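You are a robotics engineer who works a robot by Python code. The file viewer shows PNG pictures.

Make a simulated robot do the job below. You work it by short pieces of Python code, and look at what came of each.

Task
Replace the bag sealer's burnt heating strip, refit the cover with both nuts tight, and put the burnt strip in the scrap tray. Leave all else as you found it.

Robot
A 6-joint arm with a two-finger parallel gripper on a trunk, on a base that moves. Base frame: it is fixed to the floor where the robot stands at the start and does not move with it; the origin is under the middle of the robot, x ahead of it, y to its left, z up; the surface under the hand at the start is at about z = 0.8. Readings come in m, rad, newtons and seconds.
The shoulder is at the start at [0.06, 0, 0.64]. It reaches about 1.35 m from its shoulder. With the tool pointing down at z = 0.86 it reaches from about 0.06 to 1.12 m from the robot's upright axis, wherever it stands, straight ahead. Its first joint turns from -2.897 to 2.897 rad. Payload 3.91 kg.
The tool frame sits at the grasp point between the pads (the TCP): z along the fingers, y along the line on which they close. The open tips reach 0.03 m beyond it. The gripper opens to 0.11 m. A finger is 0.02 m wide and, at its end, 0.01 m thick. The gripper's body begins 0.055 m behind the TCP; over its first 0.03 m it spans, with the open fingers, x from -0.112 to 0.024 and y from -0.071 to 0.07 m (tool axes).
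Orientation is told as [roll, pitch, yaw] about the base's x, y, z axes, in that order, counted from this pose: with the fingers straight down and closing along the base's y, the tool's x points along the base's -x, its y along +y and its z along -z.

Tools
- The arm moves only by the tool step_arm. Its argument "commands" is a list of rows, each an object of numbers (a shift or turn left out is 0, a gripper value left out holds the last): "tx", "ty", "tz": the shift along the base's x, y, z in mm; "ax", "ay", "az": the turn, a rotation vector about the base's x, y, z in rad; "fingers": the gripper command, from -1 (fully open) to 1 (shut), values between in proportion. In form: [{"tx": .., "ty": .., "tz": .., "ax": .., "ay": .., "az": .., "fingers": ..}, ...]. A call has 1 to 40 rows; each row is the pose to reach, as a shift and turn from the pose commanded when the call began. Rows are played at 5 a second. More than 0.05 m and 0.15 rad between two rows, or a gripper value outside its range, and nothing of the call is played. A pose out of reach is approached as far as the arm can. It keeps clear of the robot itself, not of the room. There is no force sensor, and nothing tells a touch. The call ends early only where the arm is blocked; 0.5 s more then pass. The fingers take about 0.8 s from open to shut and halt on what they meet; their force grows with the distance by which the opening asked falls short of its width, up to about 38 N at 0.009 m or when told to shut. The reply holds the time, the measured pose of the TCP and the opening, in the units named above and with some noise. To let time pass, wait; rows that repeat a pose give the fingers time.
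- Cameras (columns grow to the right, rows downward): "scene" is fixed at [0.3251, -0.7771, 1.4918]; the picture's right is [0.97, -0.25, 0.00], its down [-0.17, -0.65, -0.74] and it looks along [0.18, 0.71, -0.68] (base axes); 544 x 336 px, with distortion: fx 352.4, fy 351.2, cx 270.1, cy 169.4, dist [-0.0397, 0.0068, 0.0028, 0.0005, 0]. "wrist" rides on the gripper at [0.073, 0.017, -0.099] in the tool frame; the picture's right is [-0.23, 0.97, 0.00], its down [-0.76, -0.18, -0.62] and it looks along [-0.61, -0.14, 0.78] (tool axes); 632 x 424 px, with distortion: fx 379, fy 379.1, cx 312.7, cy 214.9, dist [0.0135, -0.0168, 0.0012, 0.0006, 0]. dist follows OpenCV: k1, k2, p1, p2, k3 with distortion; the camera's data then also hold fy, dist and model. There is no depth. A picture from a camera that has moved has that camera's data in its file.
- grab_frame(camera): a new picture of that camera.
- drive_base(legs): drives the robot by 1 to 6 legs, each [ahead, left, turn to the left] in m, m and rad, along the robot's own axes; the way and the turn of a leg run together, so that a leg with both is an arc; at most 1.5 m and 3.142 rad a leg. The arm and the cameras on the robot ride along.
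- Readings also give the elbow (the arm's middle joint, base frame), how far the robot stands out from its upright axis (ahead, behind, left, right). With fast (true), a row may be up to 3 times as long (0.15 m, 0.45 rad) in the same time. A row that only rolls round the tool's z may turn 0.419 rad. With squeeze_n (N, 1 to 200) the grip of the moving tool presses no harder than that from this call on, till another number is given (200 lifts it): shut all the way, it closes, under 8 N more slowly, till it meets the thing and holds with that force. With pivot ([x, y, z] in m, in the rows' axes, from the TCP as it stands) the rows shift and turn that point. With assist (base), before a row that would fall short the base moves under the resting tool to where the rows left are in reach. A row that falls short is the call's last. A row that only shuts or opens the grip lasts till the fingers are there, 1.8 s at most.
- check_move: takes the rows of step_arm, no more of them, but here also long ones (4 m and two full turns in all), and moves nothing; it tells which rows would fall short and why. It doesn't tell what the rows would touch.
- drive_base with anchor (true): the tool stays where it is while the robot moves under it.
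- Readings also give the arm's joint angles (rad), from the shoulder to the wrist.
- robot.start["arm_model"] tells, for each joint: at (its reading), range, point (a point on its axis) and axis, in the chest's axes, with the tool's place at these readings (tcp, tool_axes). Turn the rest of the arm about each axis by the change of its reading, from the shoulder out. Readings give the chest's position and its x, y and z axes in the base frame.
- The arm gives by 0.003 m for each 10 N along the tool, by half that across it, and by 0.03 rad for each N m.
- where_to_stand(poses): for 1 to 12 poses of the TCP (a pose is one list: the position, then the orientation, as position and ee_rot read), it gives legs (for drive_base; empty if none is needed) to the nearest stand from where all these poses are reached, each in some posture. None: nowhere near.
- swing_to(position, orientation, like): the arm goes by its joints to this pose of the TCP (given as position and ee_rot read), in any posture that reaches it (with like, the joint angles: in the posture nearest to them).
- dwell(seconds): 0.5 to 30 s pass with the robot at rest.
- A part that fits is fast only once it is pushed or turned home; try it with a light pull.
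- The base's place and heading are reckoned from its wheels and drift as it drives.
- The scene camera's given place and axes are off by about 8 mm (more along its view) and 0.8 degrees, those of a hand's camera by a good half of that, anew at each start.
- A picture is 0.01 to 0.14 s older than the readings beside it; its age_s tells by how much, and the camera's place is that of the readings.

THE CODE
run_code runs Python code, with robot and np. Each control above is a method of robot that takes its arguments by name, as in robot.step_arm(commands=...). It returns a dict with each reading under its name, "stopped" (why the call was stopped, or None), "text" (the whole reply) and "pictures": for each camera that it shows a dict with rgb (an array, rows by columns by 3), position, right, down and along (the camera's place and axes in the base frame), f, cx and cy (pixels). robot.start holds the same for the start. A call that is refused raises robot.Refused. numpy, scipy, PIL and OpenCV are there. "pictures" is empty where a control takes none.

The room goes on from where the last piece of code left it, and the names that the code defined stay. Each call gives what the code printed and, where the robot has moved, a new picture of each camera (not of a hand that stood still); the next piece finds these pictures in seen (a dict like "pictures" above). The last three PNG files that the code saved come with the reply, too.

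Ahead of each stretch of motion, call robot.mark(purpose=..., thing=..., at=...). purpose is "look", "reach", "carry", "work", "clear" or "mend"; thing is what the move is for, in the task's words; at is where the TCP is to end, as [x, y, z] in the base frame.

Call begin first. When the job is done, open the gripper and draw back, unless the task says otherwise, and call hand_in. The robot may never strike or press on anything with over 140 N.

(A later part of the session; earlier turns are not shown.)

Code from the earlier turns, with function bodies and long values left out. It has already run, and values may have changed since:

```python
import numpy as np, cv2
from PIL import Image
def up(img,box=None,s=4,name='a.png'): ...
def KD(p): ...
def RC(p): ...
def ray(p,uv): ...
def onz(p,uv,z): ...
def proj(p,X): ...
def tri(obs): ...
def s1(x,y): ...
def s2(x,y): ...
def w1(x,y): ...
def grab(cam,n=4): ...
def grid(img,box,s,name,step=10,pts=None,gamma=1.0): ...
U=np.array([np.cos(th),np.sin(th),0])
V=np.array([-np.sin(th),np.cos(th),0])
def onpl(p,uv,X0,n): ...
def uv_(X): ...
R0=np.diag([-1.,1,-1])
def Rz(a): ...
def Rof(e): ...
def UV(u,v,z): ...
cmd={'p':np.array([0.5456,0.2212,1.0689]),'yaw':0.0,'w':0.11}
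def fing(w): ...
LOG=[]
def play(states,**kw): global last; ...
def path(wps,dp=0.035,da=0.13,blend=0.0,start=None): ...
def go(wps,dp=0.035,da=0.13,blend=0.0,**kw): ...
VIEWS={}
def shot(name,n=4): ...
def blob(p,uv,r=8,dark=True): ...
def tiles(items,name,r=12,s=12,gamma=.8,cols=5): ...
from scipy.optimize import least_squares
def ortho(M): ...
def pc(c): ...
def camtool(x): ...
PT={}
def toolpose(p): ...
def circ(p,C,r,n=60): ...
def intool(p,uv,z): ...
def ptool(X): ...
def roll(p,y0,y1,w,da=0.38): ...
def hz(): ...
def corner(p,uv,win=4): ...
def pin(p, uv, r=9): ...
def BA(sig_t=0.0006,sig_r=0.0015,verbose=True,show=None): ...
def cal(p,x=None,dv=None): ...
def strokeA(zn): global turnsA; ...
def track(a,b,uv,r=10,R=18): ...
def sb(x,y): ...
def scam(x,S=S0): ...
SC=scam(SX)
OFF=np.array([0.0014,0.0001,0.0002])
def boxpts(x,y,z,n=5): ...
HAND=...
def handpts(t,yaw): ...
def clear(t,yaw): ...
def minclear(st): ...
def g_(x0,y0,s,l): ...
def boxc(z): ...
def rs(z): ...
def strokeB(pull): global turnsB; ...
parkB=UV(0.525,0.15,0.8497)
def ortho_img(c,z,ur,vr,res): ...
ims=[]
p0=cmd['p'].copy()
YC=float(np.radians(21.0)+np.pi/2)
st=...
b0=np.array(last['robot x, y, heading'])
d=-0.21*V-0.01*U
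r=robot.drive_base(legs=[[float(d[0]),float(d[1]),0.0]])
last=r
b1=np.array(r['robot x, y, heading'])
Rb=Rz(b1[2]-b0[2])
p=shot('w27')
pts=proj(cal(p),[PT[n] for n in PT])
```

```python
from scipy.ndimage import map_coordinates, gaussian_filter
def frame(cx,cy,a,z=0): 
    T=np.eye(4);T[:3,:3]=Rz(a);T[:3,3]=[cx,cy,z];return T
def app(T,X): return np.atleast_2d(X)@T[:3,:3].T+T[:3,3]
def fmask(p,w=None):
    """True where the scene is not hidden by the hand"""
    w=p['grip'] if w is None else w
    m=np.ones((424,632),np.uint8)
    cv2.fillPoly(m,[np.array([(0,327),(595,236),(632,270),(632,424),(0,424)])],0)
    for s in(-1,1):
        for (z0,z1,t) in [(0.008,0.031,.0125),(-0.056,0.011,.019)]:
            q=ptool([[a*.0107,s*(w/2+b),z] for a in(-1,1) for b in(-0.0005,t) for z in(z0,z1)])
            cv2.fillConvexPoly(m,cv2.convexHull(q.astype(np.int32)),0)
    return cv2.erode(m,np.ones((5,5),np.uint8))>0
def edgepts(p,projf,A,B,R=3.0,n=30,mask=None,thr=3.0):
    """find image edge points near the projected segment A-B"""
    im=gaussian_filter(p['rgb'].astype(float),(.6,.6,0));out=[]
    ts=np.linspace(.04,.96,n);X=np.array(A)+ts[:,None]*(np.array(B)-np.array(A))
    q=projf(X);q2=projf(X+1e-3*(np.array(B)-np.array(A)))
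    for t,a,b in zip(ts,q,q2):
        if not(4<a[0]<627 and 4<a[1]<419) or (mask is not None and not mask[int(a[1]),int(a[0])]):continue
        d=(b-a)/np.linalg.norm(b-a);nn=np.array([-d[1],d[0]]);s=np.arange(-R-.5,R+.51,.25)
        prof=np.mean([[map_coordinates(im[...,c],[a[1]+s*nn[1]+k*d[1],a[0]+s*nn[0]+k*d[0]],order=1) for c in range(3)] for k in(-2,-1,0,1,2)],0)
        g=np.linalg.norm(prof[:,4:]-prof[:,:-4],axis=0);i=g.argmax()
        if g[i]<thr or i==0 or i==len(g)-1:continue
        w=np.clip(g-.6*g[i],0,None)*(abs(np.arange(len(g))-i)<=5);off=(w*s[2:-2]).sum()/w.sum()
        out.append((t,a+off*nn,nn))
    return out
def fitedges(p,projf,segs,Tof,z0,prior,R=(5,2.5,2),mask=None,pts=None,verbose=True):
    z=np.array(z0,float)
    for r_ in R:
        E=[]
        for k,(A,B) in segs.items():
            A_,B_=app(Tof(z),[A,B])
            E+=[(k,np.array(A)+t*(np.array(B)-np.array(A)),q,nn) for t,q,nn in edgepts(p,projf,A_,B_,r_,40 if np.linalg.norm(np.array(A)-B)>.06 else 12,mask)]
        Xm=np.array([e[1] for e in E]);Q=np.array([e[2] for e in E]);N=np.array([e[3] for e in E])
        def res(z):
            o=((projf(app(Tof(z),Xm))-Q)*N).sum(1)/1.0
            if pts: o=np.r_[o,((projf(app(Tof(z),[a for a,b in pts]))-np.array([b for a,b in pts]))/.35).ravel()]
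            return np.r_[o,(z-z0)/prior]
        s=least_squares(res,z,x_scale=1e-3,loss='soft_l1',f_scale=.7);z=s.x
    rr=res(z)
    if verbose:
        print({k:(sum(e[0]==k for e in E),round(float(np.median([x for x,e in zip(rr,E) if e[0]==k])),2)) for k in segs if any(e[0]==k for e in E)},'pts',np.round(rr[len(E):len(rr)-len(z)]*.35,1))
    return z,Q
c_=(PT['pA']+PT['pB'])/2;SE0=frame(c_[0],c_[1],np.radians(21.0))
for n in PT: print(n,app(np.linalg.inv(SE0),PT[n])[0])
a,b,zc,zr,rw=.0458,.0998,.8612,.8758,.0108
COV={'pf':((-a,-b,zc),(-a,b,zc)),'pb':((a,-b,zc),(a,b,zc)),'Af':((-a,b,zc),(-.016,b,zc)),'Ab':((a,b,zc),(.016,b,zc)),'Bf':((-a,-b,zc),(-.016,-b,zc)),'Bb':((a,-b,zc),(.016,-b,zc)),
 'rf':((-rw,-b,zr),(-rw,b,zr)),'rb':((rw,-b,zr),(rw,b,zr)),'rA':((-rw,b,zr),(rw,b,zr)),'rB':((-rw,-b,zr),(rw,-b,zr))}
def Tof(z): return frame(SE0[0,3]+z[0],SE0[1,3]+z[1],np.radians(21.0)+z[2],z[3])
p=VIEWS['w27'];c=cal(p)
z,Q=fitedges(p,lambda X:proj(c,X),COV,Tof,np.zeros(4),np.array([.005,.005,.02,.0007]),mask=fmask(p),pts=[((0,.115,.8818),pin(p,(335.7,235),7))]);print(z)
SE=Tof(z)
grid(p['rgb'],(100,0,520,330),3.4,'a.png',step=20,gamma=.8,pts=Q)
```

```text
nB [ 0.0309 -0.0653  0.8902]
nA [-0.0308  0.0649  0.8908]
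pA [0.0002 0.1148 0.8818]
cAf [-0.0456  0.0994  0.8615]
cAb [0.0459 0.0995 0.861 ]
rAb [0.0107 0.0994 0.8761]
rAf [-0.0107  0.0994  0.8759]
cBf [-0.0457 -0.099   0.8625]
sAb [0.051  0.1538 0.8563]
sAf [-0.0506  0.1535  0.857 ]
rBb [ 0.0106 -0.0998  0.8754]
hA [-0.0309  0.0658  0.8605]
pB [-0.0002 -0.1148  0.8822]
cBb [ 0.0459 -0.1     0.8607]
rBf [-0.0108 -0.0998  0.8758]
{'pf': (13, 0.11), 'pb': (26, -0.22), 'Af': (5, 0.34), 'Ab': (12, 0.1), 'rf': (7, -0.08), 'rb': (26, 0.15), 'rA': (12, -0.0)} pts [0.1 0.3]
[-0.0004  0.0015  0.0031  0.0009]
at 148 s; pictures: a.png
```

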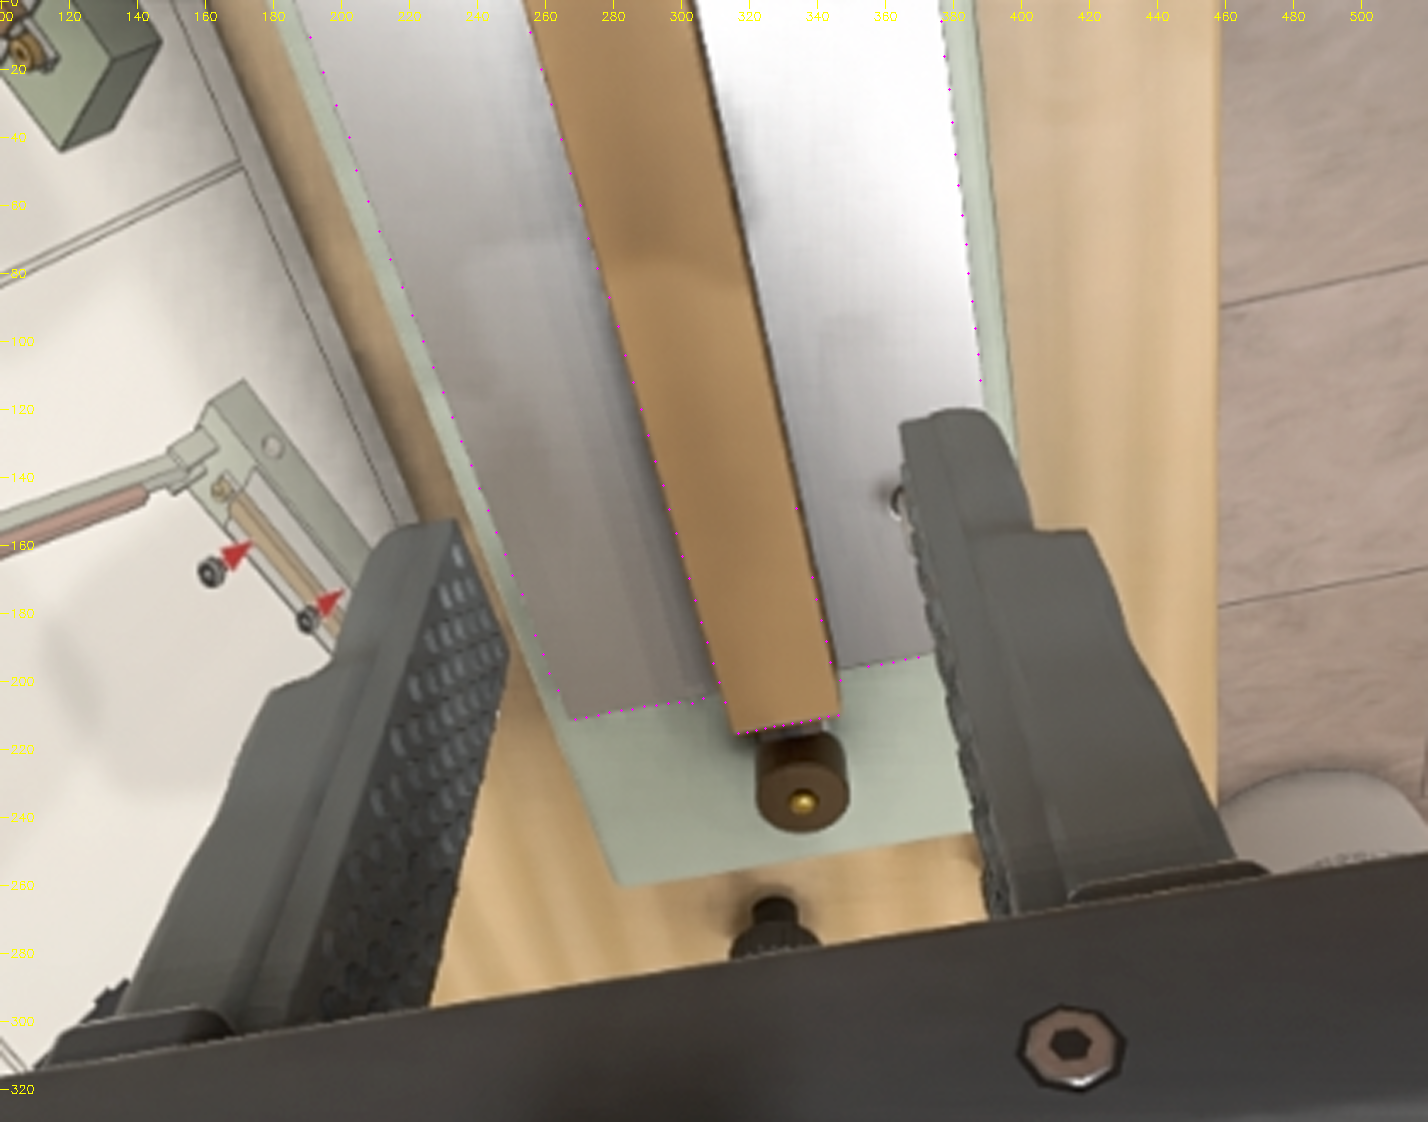

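```python
t,Rt=toolpose(VIEWS['w27']);print(t,cmd)
cmd['p']=np.r_[t[:2],0.975];cmd['yaw']=1.9415;VIEWS['w27']['cmd']=dict(cmd)
SE[2,3]=0
def ang(T): return float(np.arctan2(T[1,0],T[0,0]))
gC=app(SE,[0,-0.014,0.8945])[0];YC=ang(SE)+np.pi/2
st=path([(gC+[0,0,.04],YC,0.04),(gC,YC,0.036)],dp=0.022,blend=.6);print(minclear(st))
play(st);p=shot('w28');c=cal(p);print(toolpose(p)[0],gC)
def Tof(z): return frame(SE[0,3]+z[0],SE[1,3]+z[1],ang(SE)+z[2],z[3])
z,Q=fitedges(p,lambda X:proj(c,X),COV,Tof,np.zeros(4),np.array([.001,.001,.02,.0007]),mask=fmask(p));print(z)
pts=proj(c,app(Tof(z),[[.0309,-.0652,.8612],[.0309,-.0652,.8747],[-.0309,.0652,.8612]]));print(pts)
grid(p['rgb'],(100,0,520,330),3.4,'a.png',step=20,gamma=.8,pts=np.vstack([Q,pts]))
```

```text
[0.482  0.1273 0.9754] {'p': array([0.4807, 0.1305, 0.975 ]), 'yaw': np.float64(1.9413154697137058), 'w': 0.05}
{'brown': (190, 81), 'barm': (174, 134), 'cam': (43, 168), 'body': (108, 88), 'blk': (159, 125)}
t 149.7 pos [0.4968, 0.0963, 0.895] err mm [ 0.5 -0.2  0.5] rot [0.003, 0.0, 1.942] yawcmd 1.940 w 0.0367 j7 -1.267
[0.4962 0.0962 0.8948] [0.4963 0.0965 0.8945]
{'pf': (13, -0.17), 'pb': (14, -0.26), 'rf': (23, 0.06), 'rb': (24, 0.15)} pts []
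[-0.0002 -0.0001  0.0004  0.001 ]
[[174.7238  42.9066]
 [161.9557  54.3933]
 [399.12   278.4351]]
at 150 s; pictures: scene, wrist, a.png
```

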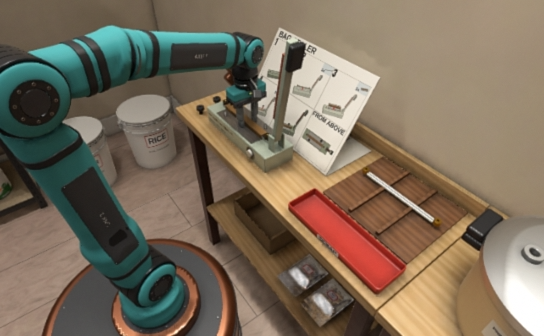

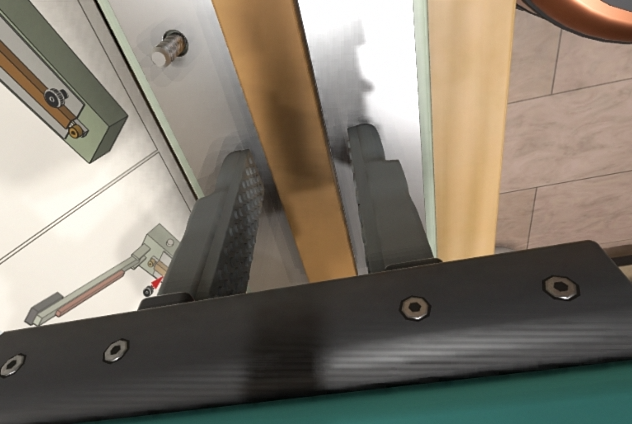

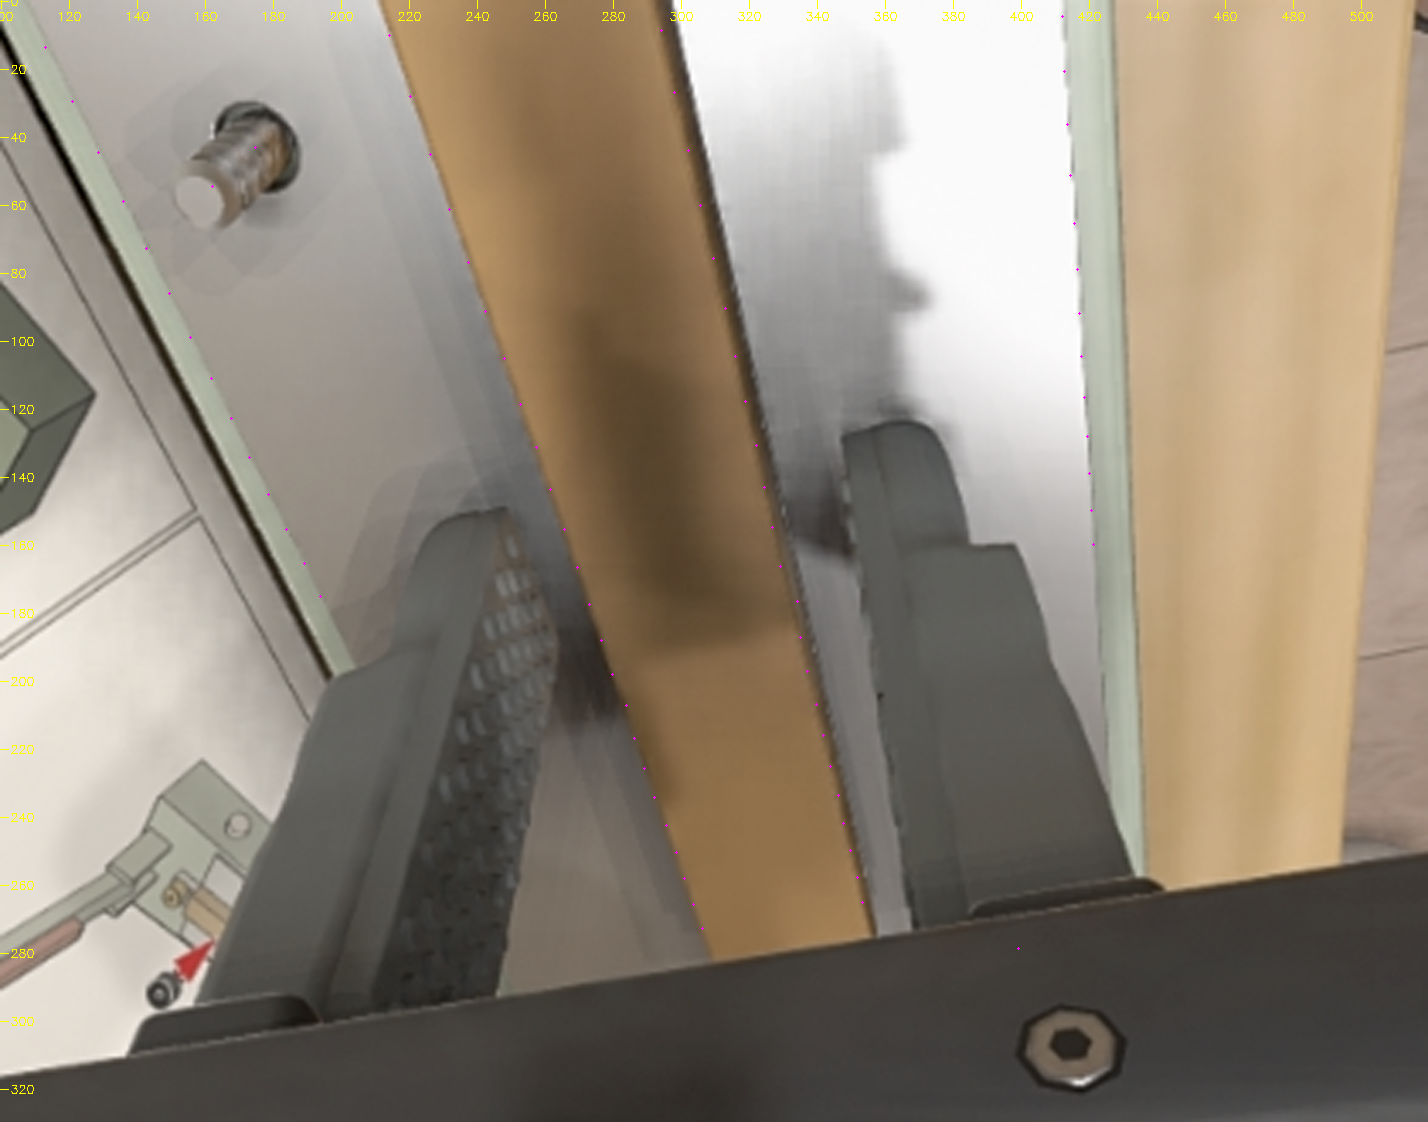

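```python
play([(gC,YC,0.0)],squeeze_n=25);p=shot('w29');gC_cmd=dict(cmd)
parkC=UV(0.570,-0.559,0.848)
robot.mark(purpose='carry',thing='cover',at=[float(x) for x in parkC])
r=play(path([(gC+[0,0,.026],None,None)],dp=0.006));p=shot('w30');print(toolpose(p)[0])
Image.fromarray(np.hstack([VIEWS[k]['rgb'][:300,100:480] for k in['w29','w30']])).resize((1520,600),Image.LANCZOS).save('a.png')
S30=grab('scene',1);grid(S30['rgb'],(195,70,305,165),10,'b.png',gamma=.8)
```

```text
t 150.9 pos [0.498, 0.0969, 0.8943] err mm [ 1.7  0.4 -0.2] rot [0.002, 0.003, 1.943] yawcmd 1.940 w 0.0216 j7 -1.265
t 152.5 pos [0.4962, 0.0966, 0.9201] err mm [-0.1  0.1 -0.4] rot [0.003, 0.003, 1.943] yawcmd 1.940 w 0.0216 j7 -1.265
[0.4956 0.096  0.9206]
at 153 s; pictures: scene, wrist, a.png, b.png
```

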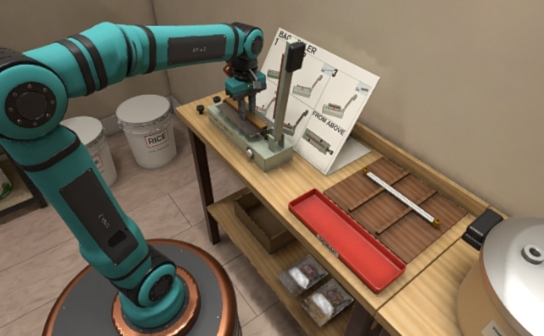

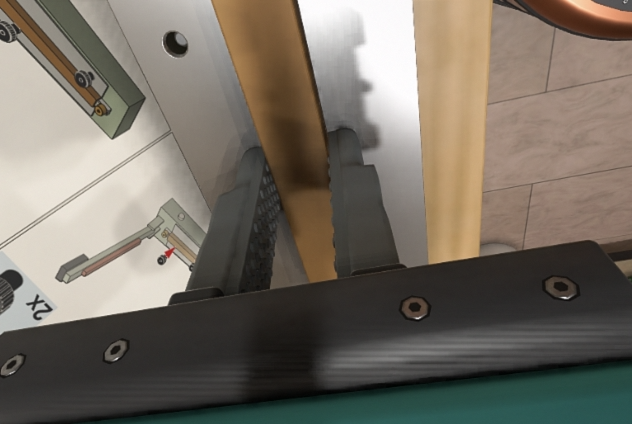

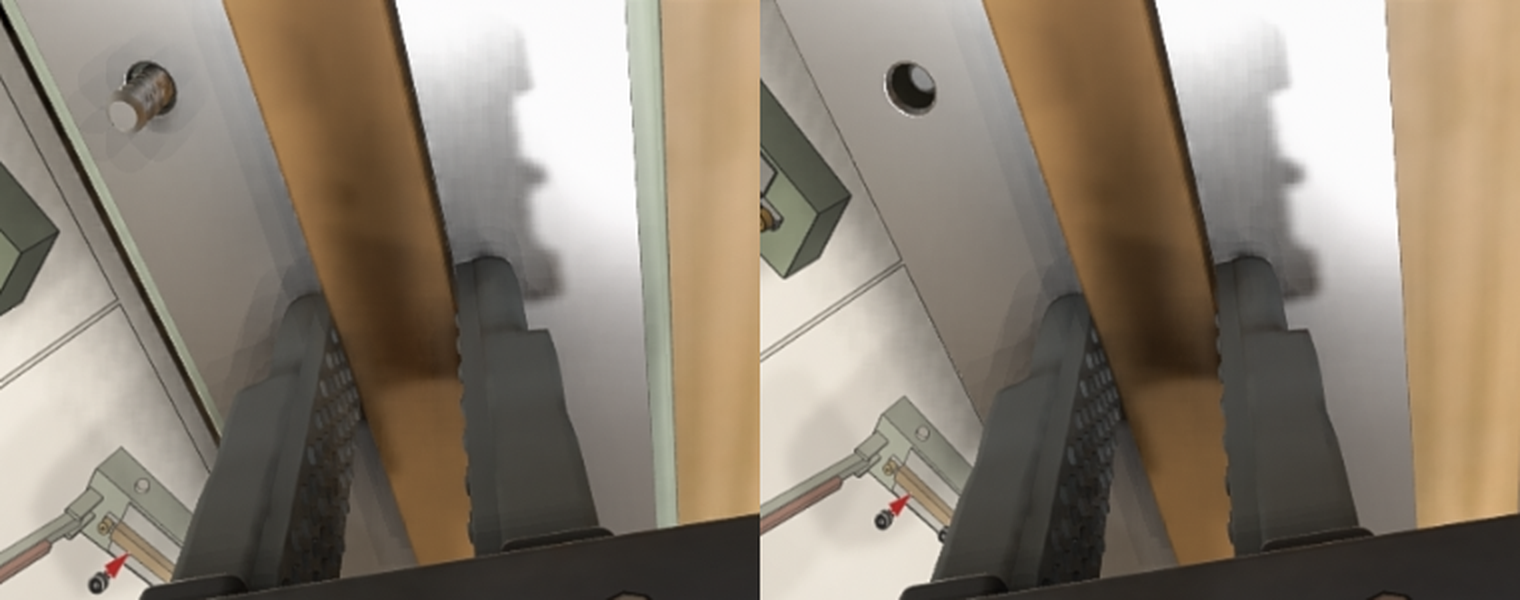

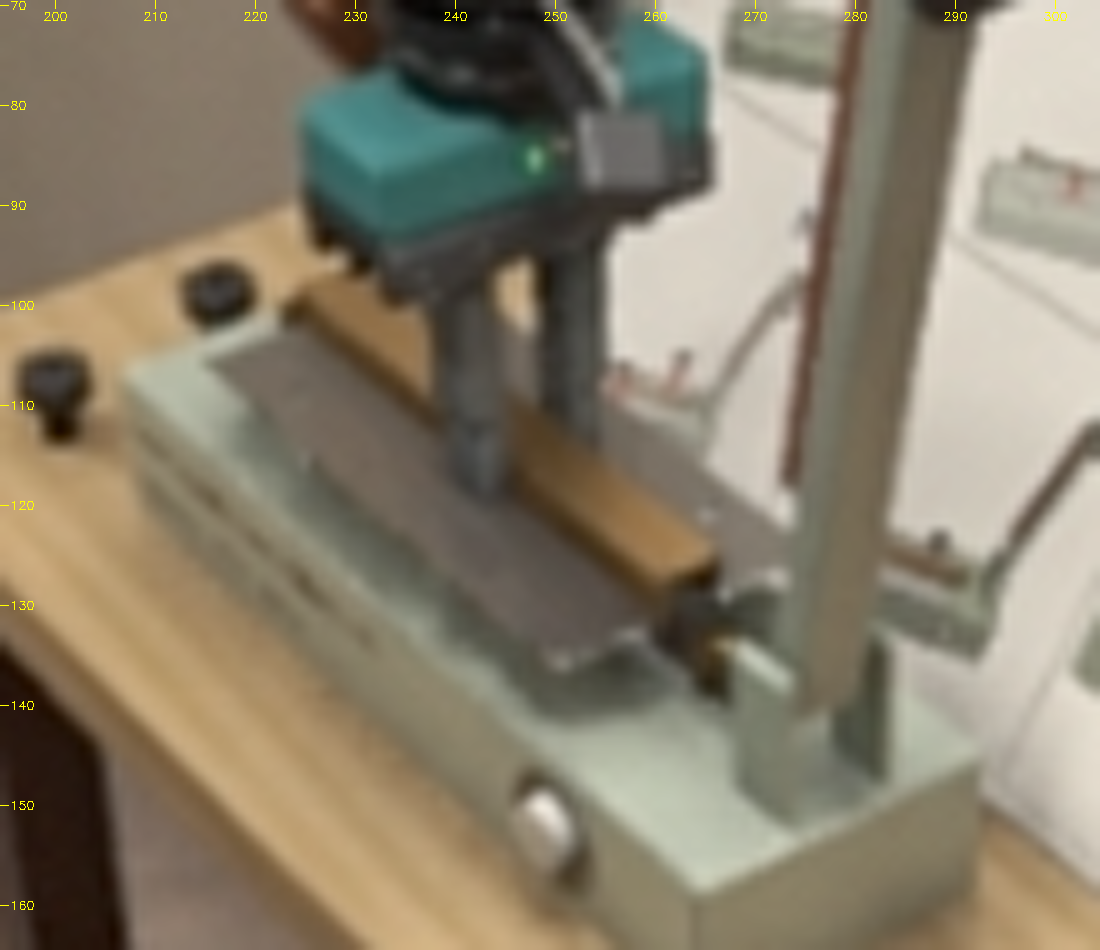

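```python
a_=np.linspace(0,2*np.pi,24,endpoint=False)
HAND['wrist']=np.vstack([np.c_[r_*np.cos(a_),r_*np.sin(a_),z_+0*a_] for r_,z_ in[(.04,-.12),(.045,-.15),(.06,-.18),(.06,-.22),(.055,-.25)]])
SH=np.array([0.1286,-0.1987])
HELD={}
def clear(t,yaw):
    out={};H=handpts(t,yaw);H.update({k:np.array(t)+v@(Rz(yaw)@R0).T for k,v in HELD.items()})
    for k,Pn in H.items():
        u=Pn@U;v=Pn@V;z=Pn[:,2]
        vf=np.minimum(-0.2263-(z-0.9586)*0.165,-0.215)
        dl=np.hypot(np.maximum(abs(u-.497)-np.where((z>1.11)|(z<.93),.022,.012),0),np.maximum(np.maximum(v-vf,vf-.055-v),0))
        dl=np.hypot(dl,np.maximum(z-1.2,0))
        dc=(0.5815+(z-.802)*.55-u)*.876; dc=np.hypot(np.maximum(dc,0),np.maximum(np.maximum(v-.058,-.362-v),0))
        out[k]=(round(dl.min()*1000),round(dc.min()*1000))
    d=np.array(t[:2])-SH;L=np.linalg.norm(d);d=d/L
    out['fore']=(round(1000*(min(np.linalg.norm(q-SH-np.clip((q-SH)@d,0,L)*d) for q in [UV(u,v,0)[:2] for u,v in[(.477,-.325),(.517,-.325),(.487,-.255),(.507,-.255)]])-.045)),999)
    return out
HELD['cover']=boxpts((-.114,.086),(-.046,.046),(.018,.035),15)
st=path([(UV(.497,-.09,.945),None,None),(UV(.365,-.12,.955),None,None),(UV(.365,-.47,.955),None,None),(UV(.50,-.559,.935),None,None)],dp=0.04,blend=1.2)
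print(minclear(st));play(st);p=shot('w31');S31=grab('scene',1)
grid(p['rgb'],(0,0,632,330),2.4,'a.png',step=20,gamma=.8)
```

```text
{'brown': (46, 104), 'barm': (75, 157), 'cam': (50, 191), 'body': (58, 111), 'blk': (95, 148), 'wrist': (50, 164), 'cover': (27, 84), 'fore': (67, 999)}
t 156.8 pos [0.6695, -0.3415, 0.9349] err mm [ 0.6 -2.3 -0.1] rot [0.001, 0.002, 1.943] yawcmd 1.940 w 0.0216 j7 -2.199
at 157 s; pictures: scene, wrist, a.png
```

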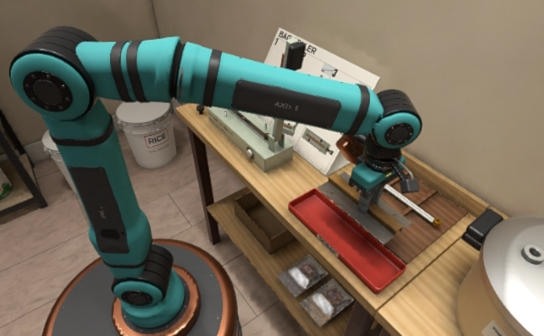

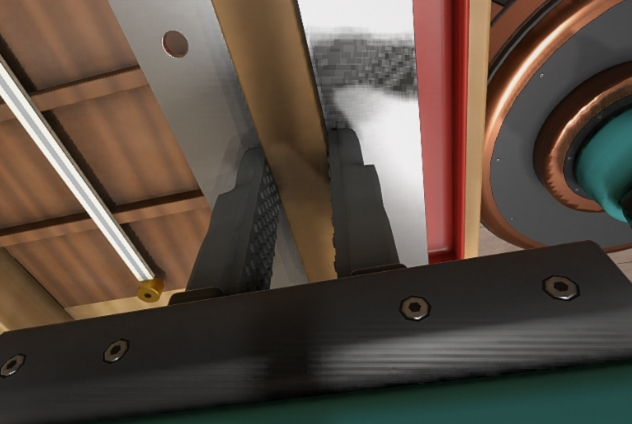

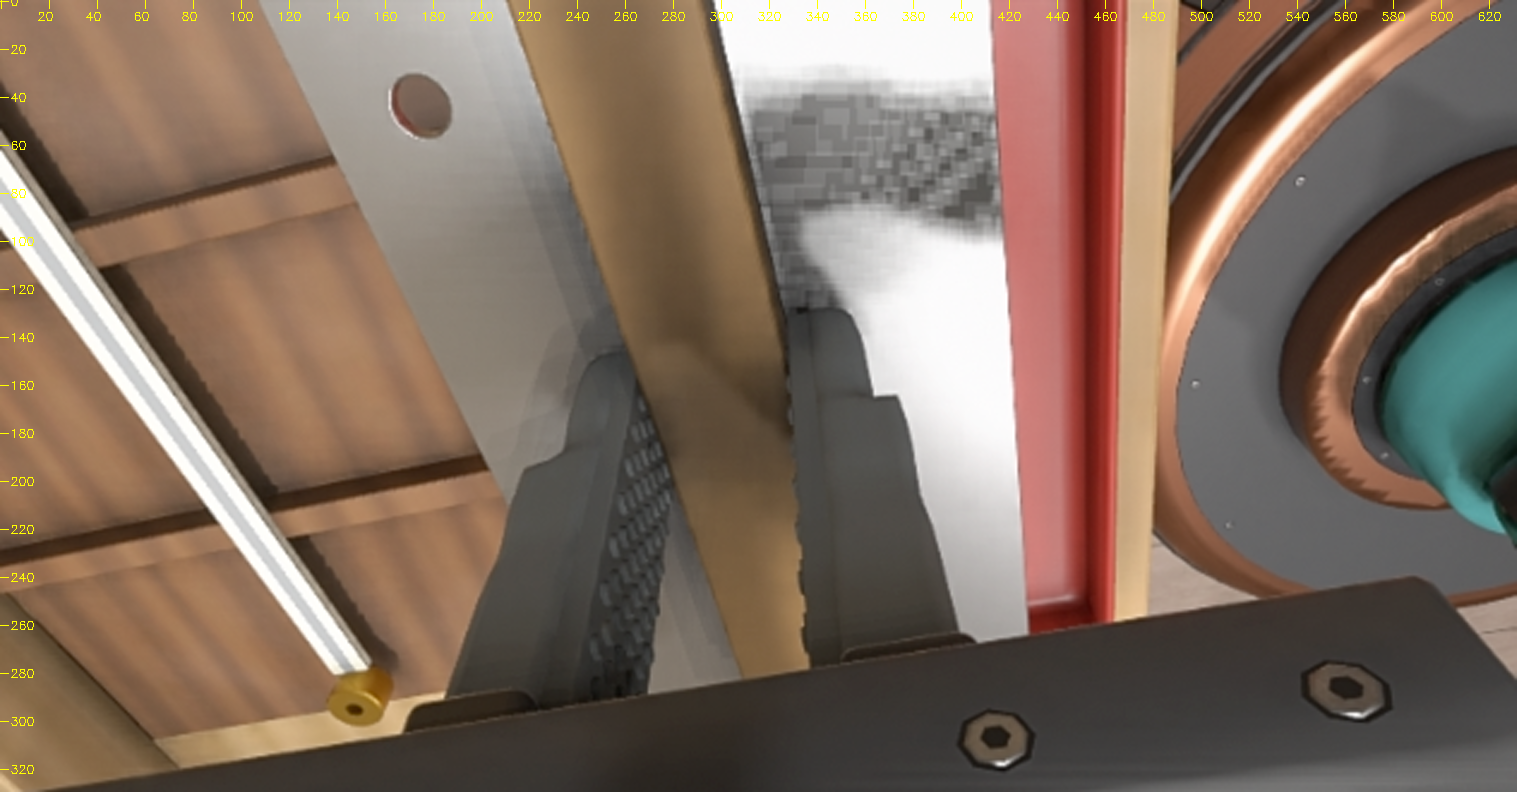

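```python
st=path([(UV(.560,-.559,.905),None,None),(UV(.570,-.559,.872),None,None)],dp=0.03,blend=.6)
play(st);p=shot('w32');print(toolpose(p)[0]-cmd['p'],toolpose(VIEWS['w31'])[0]-VIEWS['w31']['cmd']['p'])
grid(p['rgb'],(0,0,400,330),3.6,'a.png',step=20,gamma=.8)
e=blob(VIEWS['w31'],(147.5,295),5);print(e,tri([(cal(VIEWS['w31']),e),(SC,s2(575,234))]))
```

```text
t 158.2 pos [0.7337, -0.3152, 0.8717] err mm [-0.4 -1.4 -0.3] rot [0.001, 0.002, 1.943] yawcmd 1.940 w 0.0216 j7 -2.131
[-0.0007 -0.0014 -0.0008] [ 0.0005 -0.0031 -0.0003]
[147.2971 295.2643] (array([ 0.7746, -0.1607,  0.8324]), [0.0003166638202232871, 0.0003166638202232913])
at 158 s; pictures: scene, wrist, a.png
```

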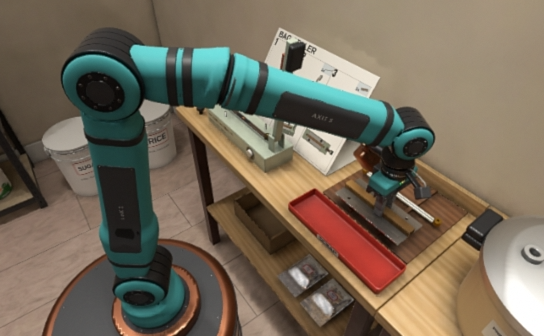

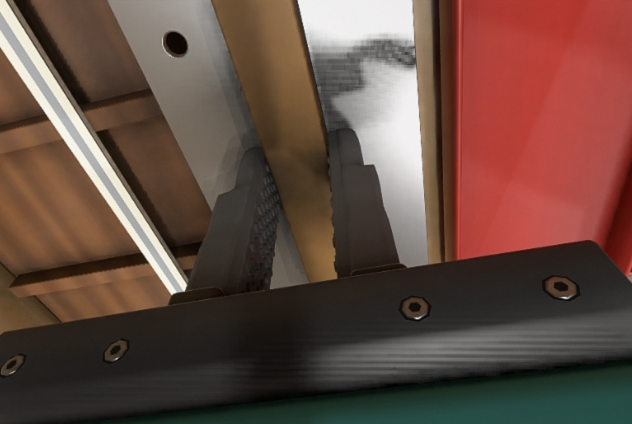

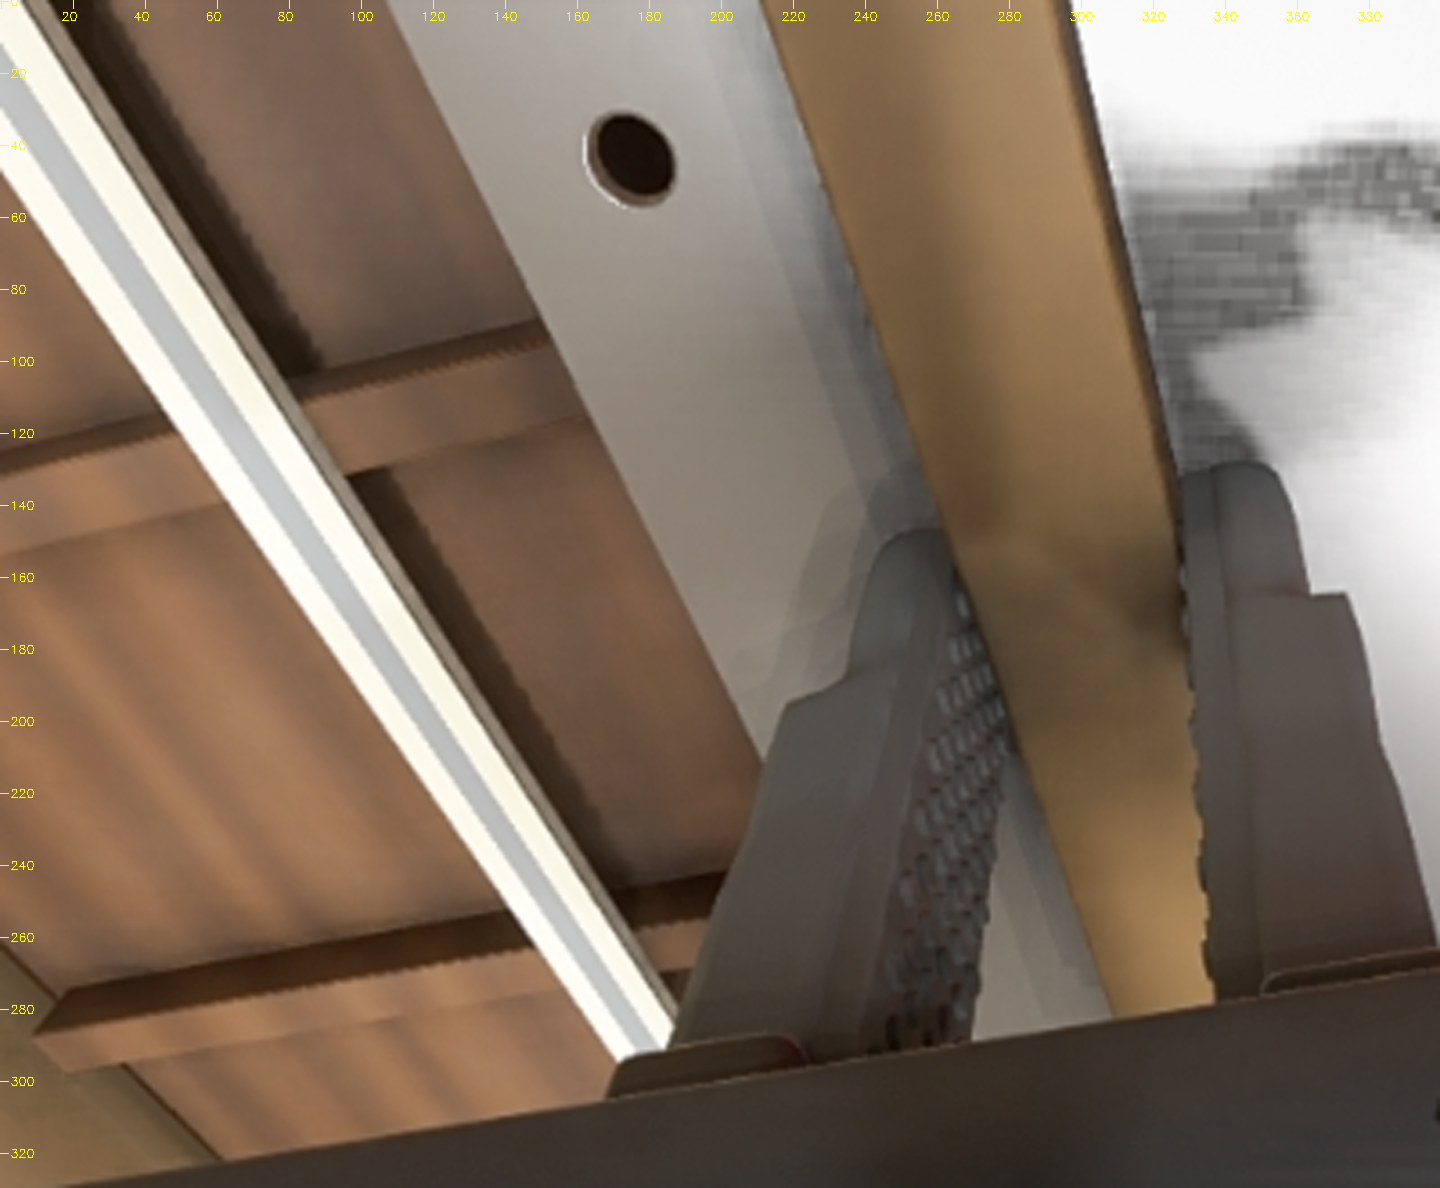

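```python
c1,c2=cal(VIEWS['w31']),cal(VIEWS['w32'])
def line2(c1,a1,b1,c2,a2,b2):
    o1,d1=ray(c1,a1);_,e1=ray(c1,b1);n=np.cross(d1,e1)
    return [uv_(onpl(c2,q,o1,n)) for q in(a2,b2)]
print('rib2 top',line2(c1,(0,235.5),(203,194.5),c2,(9,287),(196,253.5)))
print('rib2 bot',line2(c1,(0,229),(200,188.3),c2,(19,274),(201,241.5)))
print('rib1 top far',line2(c1,(45,111),(148,84),c2,(0,154),(162,114.5)))
print('strip left',line2(c1,(0,91),(138.5,280),c2,(0,47),(171.5,294)))
print('strip right',line2(c1,(0,60),(153.5,275),c2,(5.5,0),(186,289)))
print('rib end',tri([(c2,(9,287)),(SC,s2(840,256))]),uv_(tri([(c2,(9,287)),(SC,s2(840,256))])[0]))
print('board edge',uv_(onz(c2,(436,5),.803)),uv_(onz(c2,(445,255),.803)),'tray rim',uv_(onz(c2,(456,5),.82)),uv_(onz(c1,(466,5),.82)))
```

```text
rib2 top [array([ 0.7621, -0.5062,  0.8206]), array([ 0.6432, -0.5062,  0.8209])]
rib2 bot [array([ 0.7664, -0.504 ,  0.8072]), array([ 0.6433, -0.5053,  0.8101])]
rib1 top far [array([ 0.708 , -0.582 ,  0.8165]), array([ 0.6244, -0.5836,  0.8204])]
strip left [array([ 0.6829, -0.6215,  0.8065]), array([ 0.6668, -0.4839,  0.8261])]
strip right [array([ 0.6583, -0.6355,  0.8208]), array([ 0.6896, -0.4419,  0.7821])]
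rib end (array([ 0.8892, -0.2023,  0.8265]), [0.001102832638028431, 0.0011028326380283415]) [ 0.755  -0.5115  0.8265]
board edge [ 0.5069 -0.595   0.803 ] [ 0.5062 -0.4552  0.803 ] tray rim [ 0.5041 -0.597   0.82  ] [ 0.4113 -0.5834  0.82  ]
at 158 s; pictures: none, as the robot has not moved
```

```python
pk=UV(.570,-.559,.8535)
play([(pk+[0,0,z],YC,0.0) for z in(.013,.008,.004,.001,0)]);p=shot('w33');print(toolpose(p)[0]-cmd['p'])
c3=cal(p)
grid(p['rgb'],(0,0,400,330),3.6,'a.png',step=20,gamma=.8)
```

```text
t 159.4 pos [0.7356, -0.3143, 0.8535] err mm [ 1.5 -0.5  0. ] rot [0.001, 0.002, 1.943] yawcmd 1.940 w 0.0216 j7 -2.131
[ 0.0008 -0.0014  0.0004]
at 159 s; pictures: scene, wrist, a.png
```

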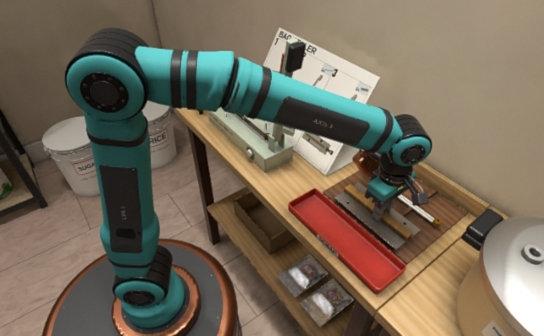

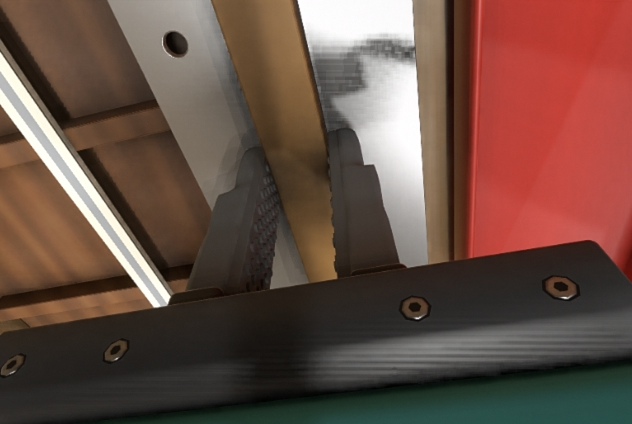

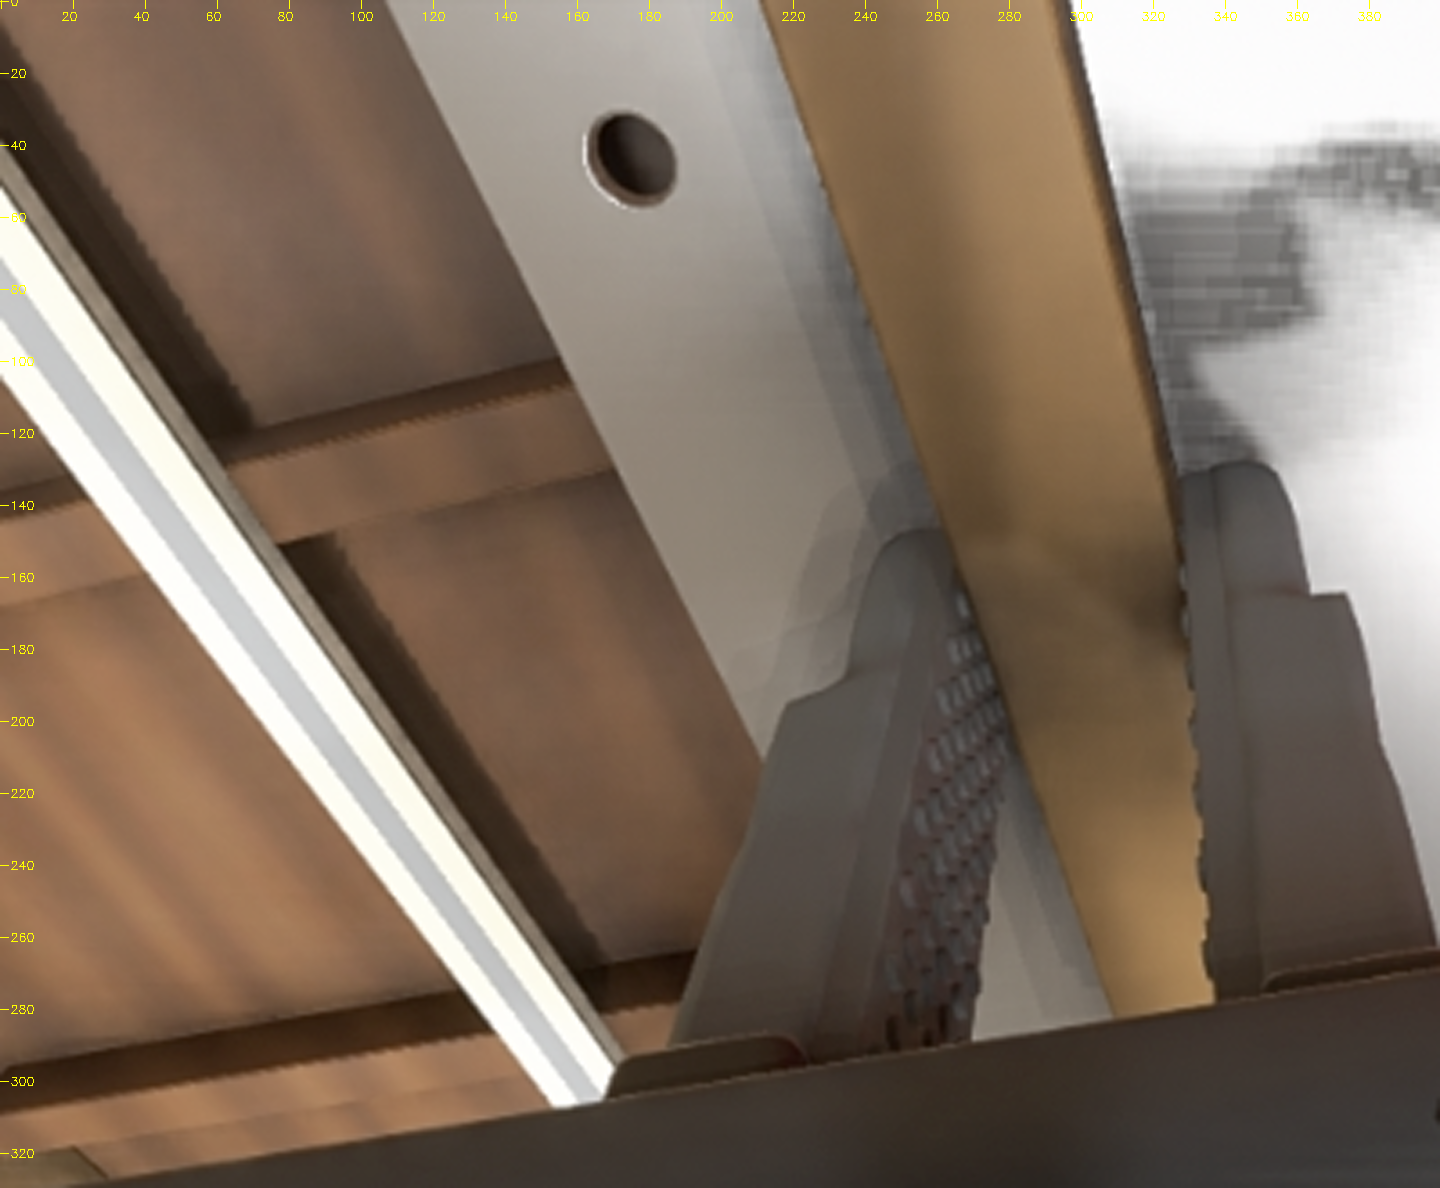

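```python
segs={'r1n':((.62,-.594),(.70,-.594)),'r1f':((.62,-.582),(.70,-.582)),'r2n':((.64,-.506),(.75,-.506)),'r2f':((.66,-.494),(.74,-.494))}
man={'w31':{'r1f':[(45,111),(148,84)],'r2n':[(0,235.5),(203,194.5)],'r2f':[(0,245),(208,205)]},
 'w32':{'r1f':[(0,154),(162,114.5)],'r2n':[(9,287),(196,253.5)],'r2f':[(20,297.5),(190,268.5)]},
 'w33':{'r1f':[(0,168.3),(170,129.3)],'r2n':[(0,308.5),(188,277)],'r2f':[(25,318),(140,301)]}}
for z in [.812,.815,.818,.821]:
    print(z,[[round(float(np.mean([uv_(onz(cal(VIEWS[k]),q,z))[1] for q in man[k][n]])),4) for n in['r1f','r2n','r2f']] for k in man])
for k in man:
    c=cal(VIEWS[k])
    print(k,[uv_(onz(c,q,.823)) for q in {'w31':[(0,91),(138.5,280),(0,60),(153.5,275)],'w32':[(0,47),(171.5,294),(5.5,0),(186,289)],'w33':[(0,103),(153.5,307),(0,49),(170,299)]}[k]])
print(track(VIEWS['w32'],VIEWS['w33'],(175,44),14,4),[ (l[1]['position'],l[1]['joint angles']) for l in LOG[-2:]])
```

```text
0.812 [[-0.5816, -0.501, -0.4919], [-0.5807, -0.499, -0.4885], [-0.5805, -0.4986, -0.4869]]
0.815 [[-0.5823, -0.5027, -0.4938], [-0.5817, -0.5014, -0.4912], [-0.5816, -0.5014, -0.49]]
0.818 [[-0.583, -0.5045, -0.4957], [-0.5827, -0.5039, -0.4939], [-0.5827, -0.5042, -0.493]]
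0.821 [[-0.5837, -0.5063, -0.4976], [-0.5836, -0.5064, -0.4966], [-0.5837, -0.507, -0.4961]]
w31 [array([ 0.6684, -0.6004,  0.823 ]), array([ 0.6701, -0.4403,  0.823 ]), array([ 0.6564, -0.615 ,  0.823 ]), array([ 0.6554, -0.4429,  0.823 ])]
w32 [array([ 0.6695, -0.6226,  0.823 ]), array([ 0.6694, -0.4807,  0.823 ]), array([ 0.6567, -0.6354,  0.823 ]), array([ 0.6592, -0.4828,  0.823 ])]
w33 [array([ 0.6703, -0.6078,  0.823 ]), array([ 0.671 , -0.4912,  0.823 ]), array([ 0.6573, -0.6236,  0.823 ]), array([ 0.6593, -0.4952,  0.823 ])]
(array([174.922 ,  44.0482]), np.float32(0.9781734)) [([0.7337, -0.3152, 0.8717], [0.192, 0.066, 0.0, 1.864, -0.002, 1.208, -2.131]), ([0.7356, -0.3143, 0.8535], [0.192, 0.075, 0.0, 1.887, -0.002, 1.175, -2.131])]
at 159 s; pictures: none, as the robot has not moved
```

```python
HELD.clear();parkC_cmd=dict(cmd)
robot.mark(purpose='clear',thing='cover',at=[float(x) for x in pk+[0,0,.06]])
st=[(pk,YC,0.04)]+path([(pk+[0,0,.07],None,None)],dp=0.03,start=(pk,YC,0.04))[:-1]
play(st);p=shot('w34')
gS=app(SE,[0,0,0.9])[0]
robot.mark(purpose='reach',thing='burnt heating strip',at=[float(x) for x in gS])
st=path([(UV(.53,-.55,.95),None,None),(UV(.365,-.45,.96),None,None),(UV(.365,-.12,.965),None,None),(app(SE,[-0.003,0,0.965])[0],None,0.04)],dp=0.043,blend=1.2)
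print(minclear(st));play(st);p=shot('w35');S35=grab('scene',1)
grid(p['rgb'],(100,0,520,330),3.4,'a.png',step=20,gamma=.8)
grid(VIEWS['w34']['rgb'],(0,0,632,330),2.2,'b.png',step=20,gamma=.8)
```

```text
t 160.9 pos [0.7355, -0.3151, 0.9128] err mm [ 1.4 -1.3 -0.3] rot [0.001, 0.002, 1.943] yawcmd 1.940 w 0.0401 j7 -2.131
{'brown': (46, 112), 'barm': (65, 136), 'cam': (64, 204), 'body': (58, 125), 'blk': (95, 162), 'wrist': (50, 178), 'fore': (67, 999)}
t 165.3 pos [0.4909, 0.1074, 0.9648] err mm [ 2.5 -1.1 -0.2] rot [0.002, 0.002, 1.943] yawcmd 1.940 w 0.0401 j7 -1.237
at 165 s; pictures: scene, wrist, a.png, b.png
```

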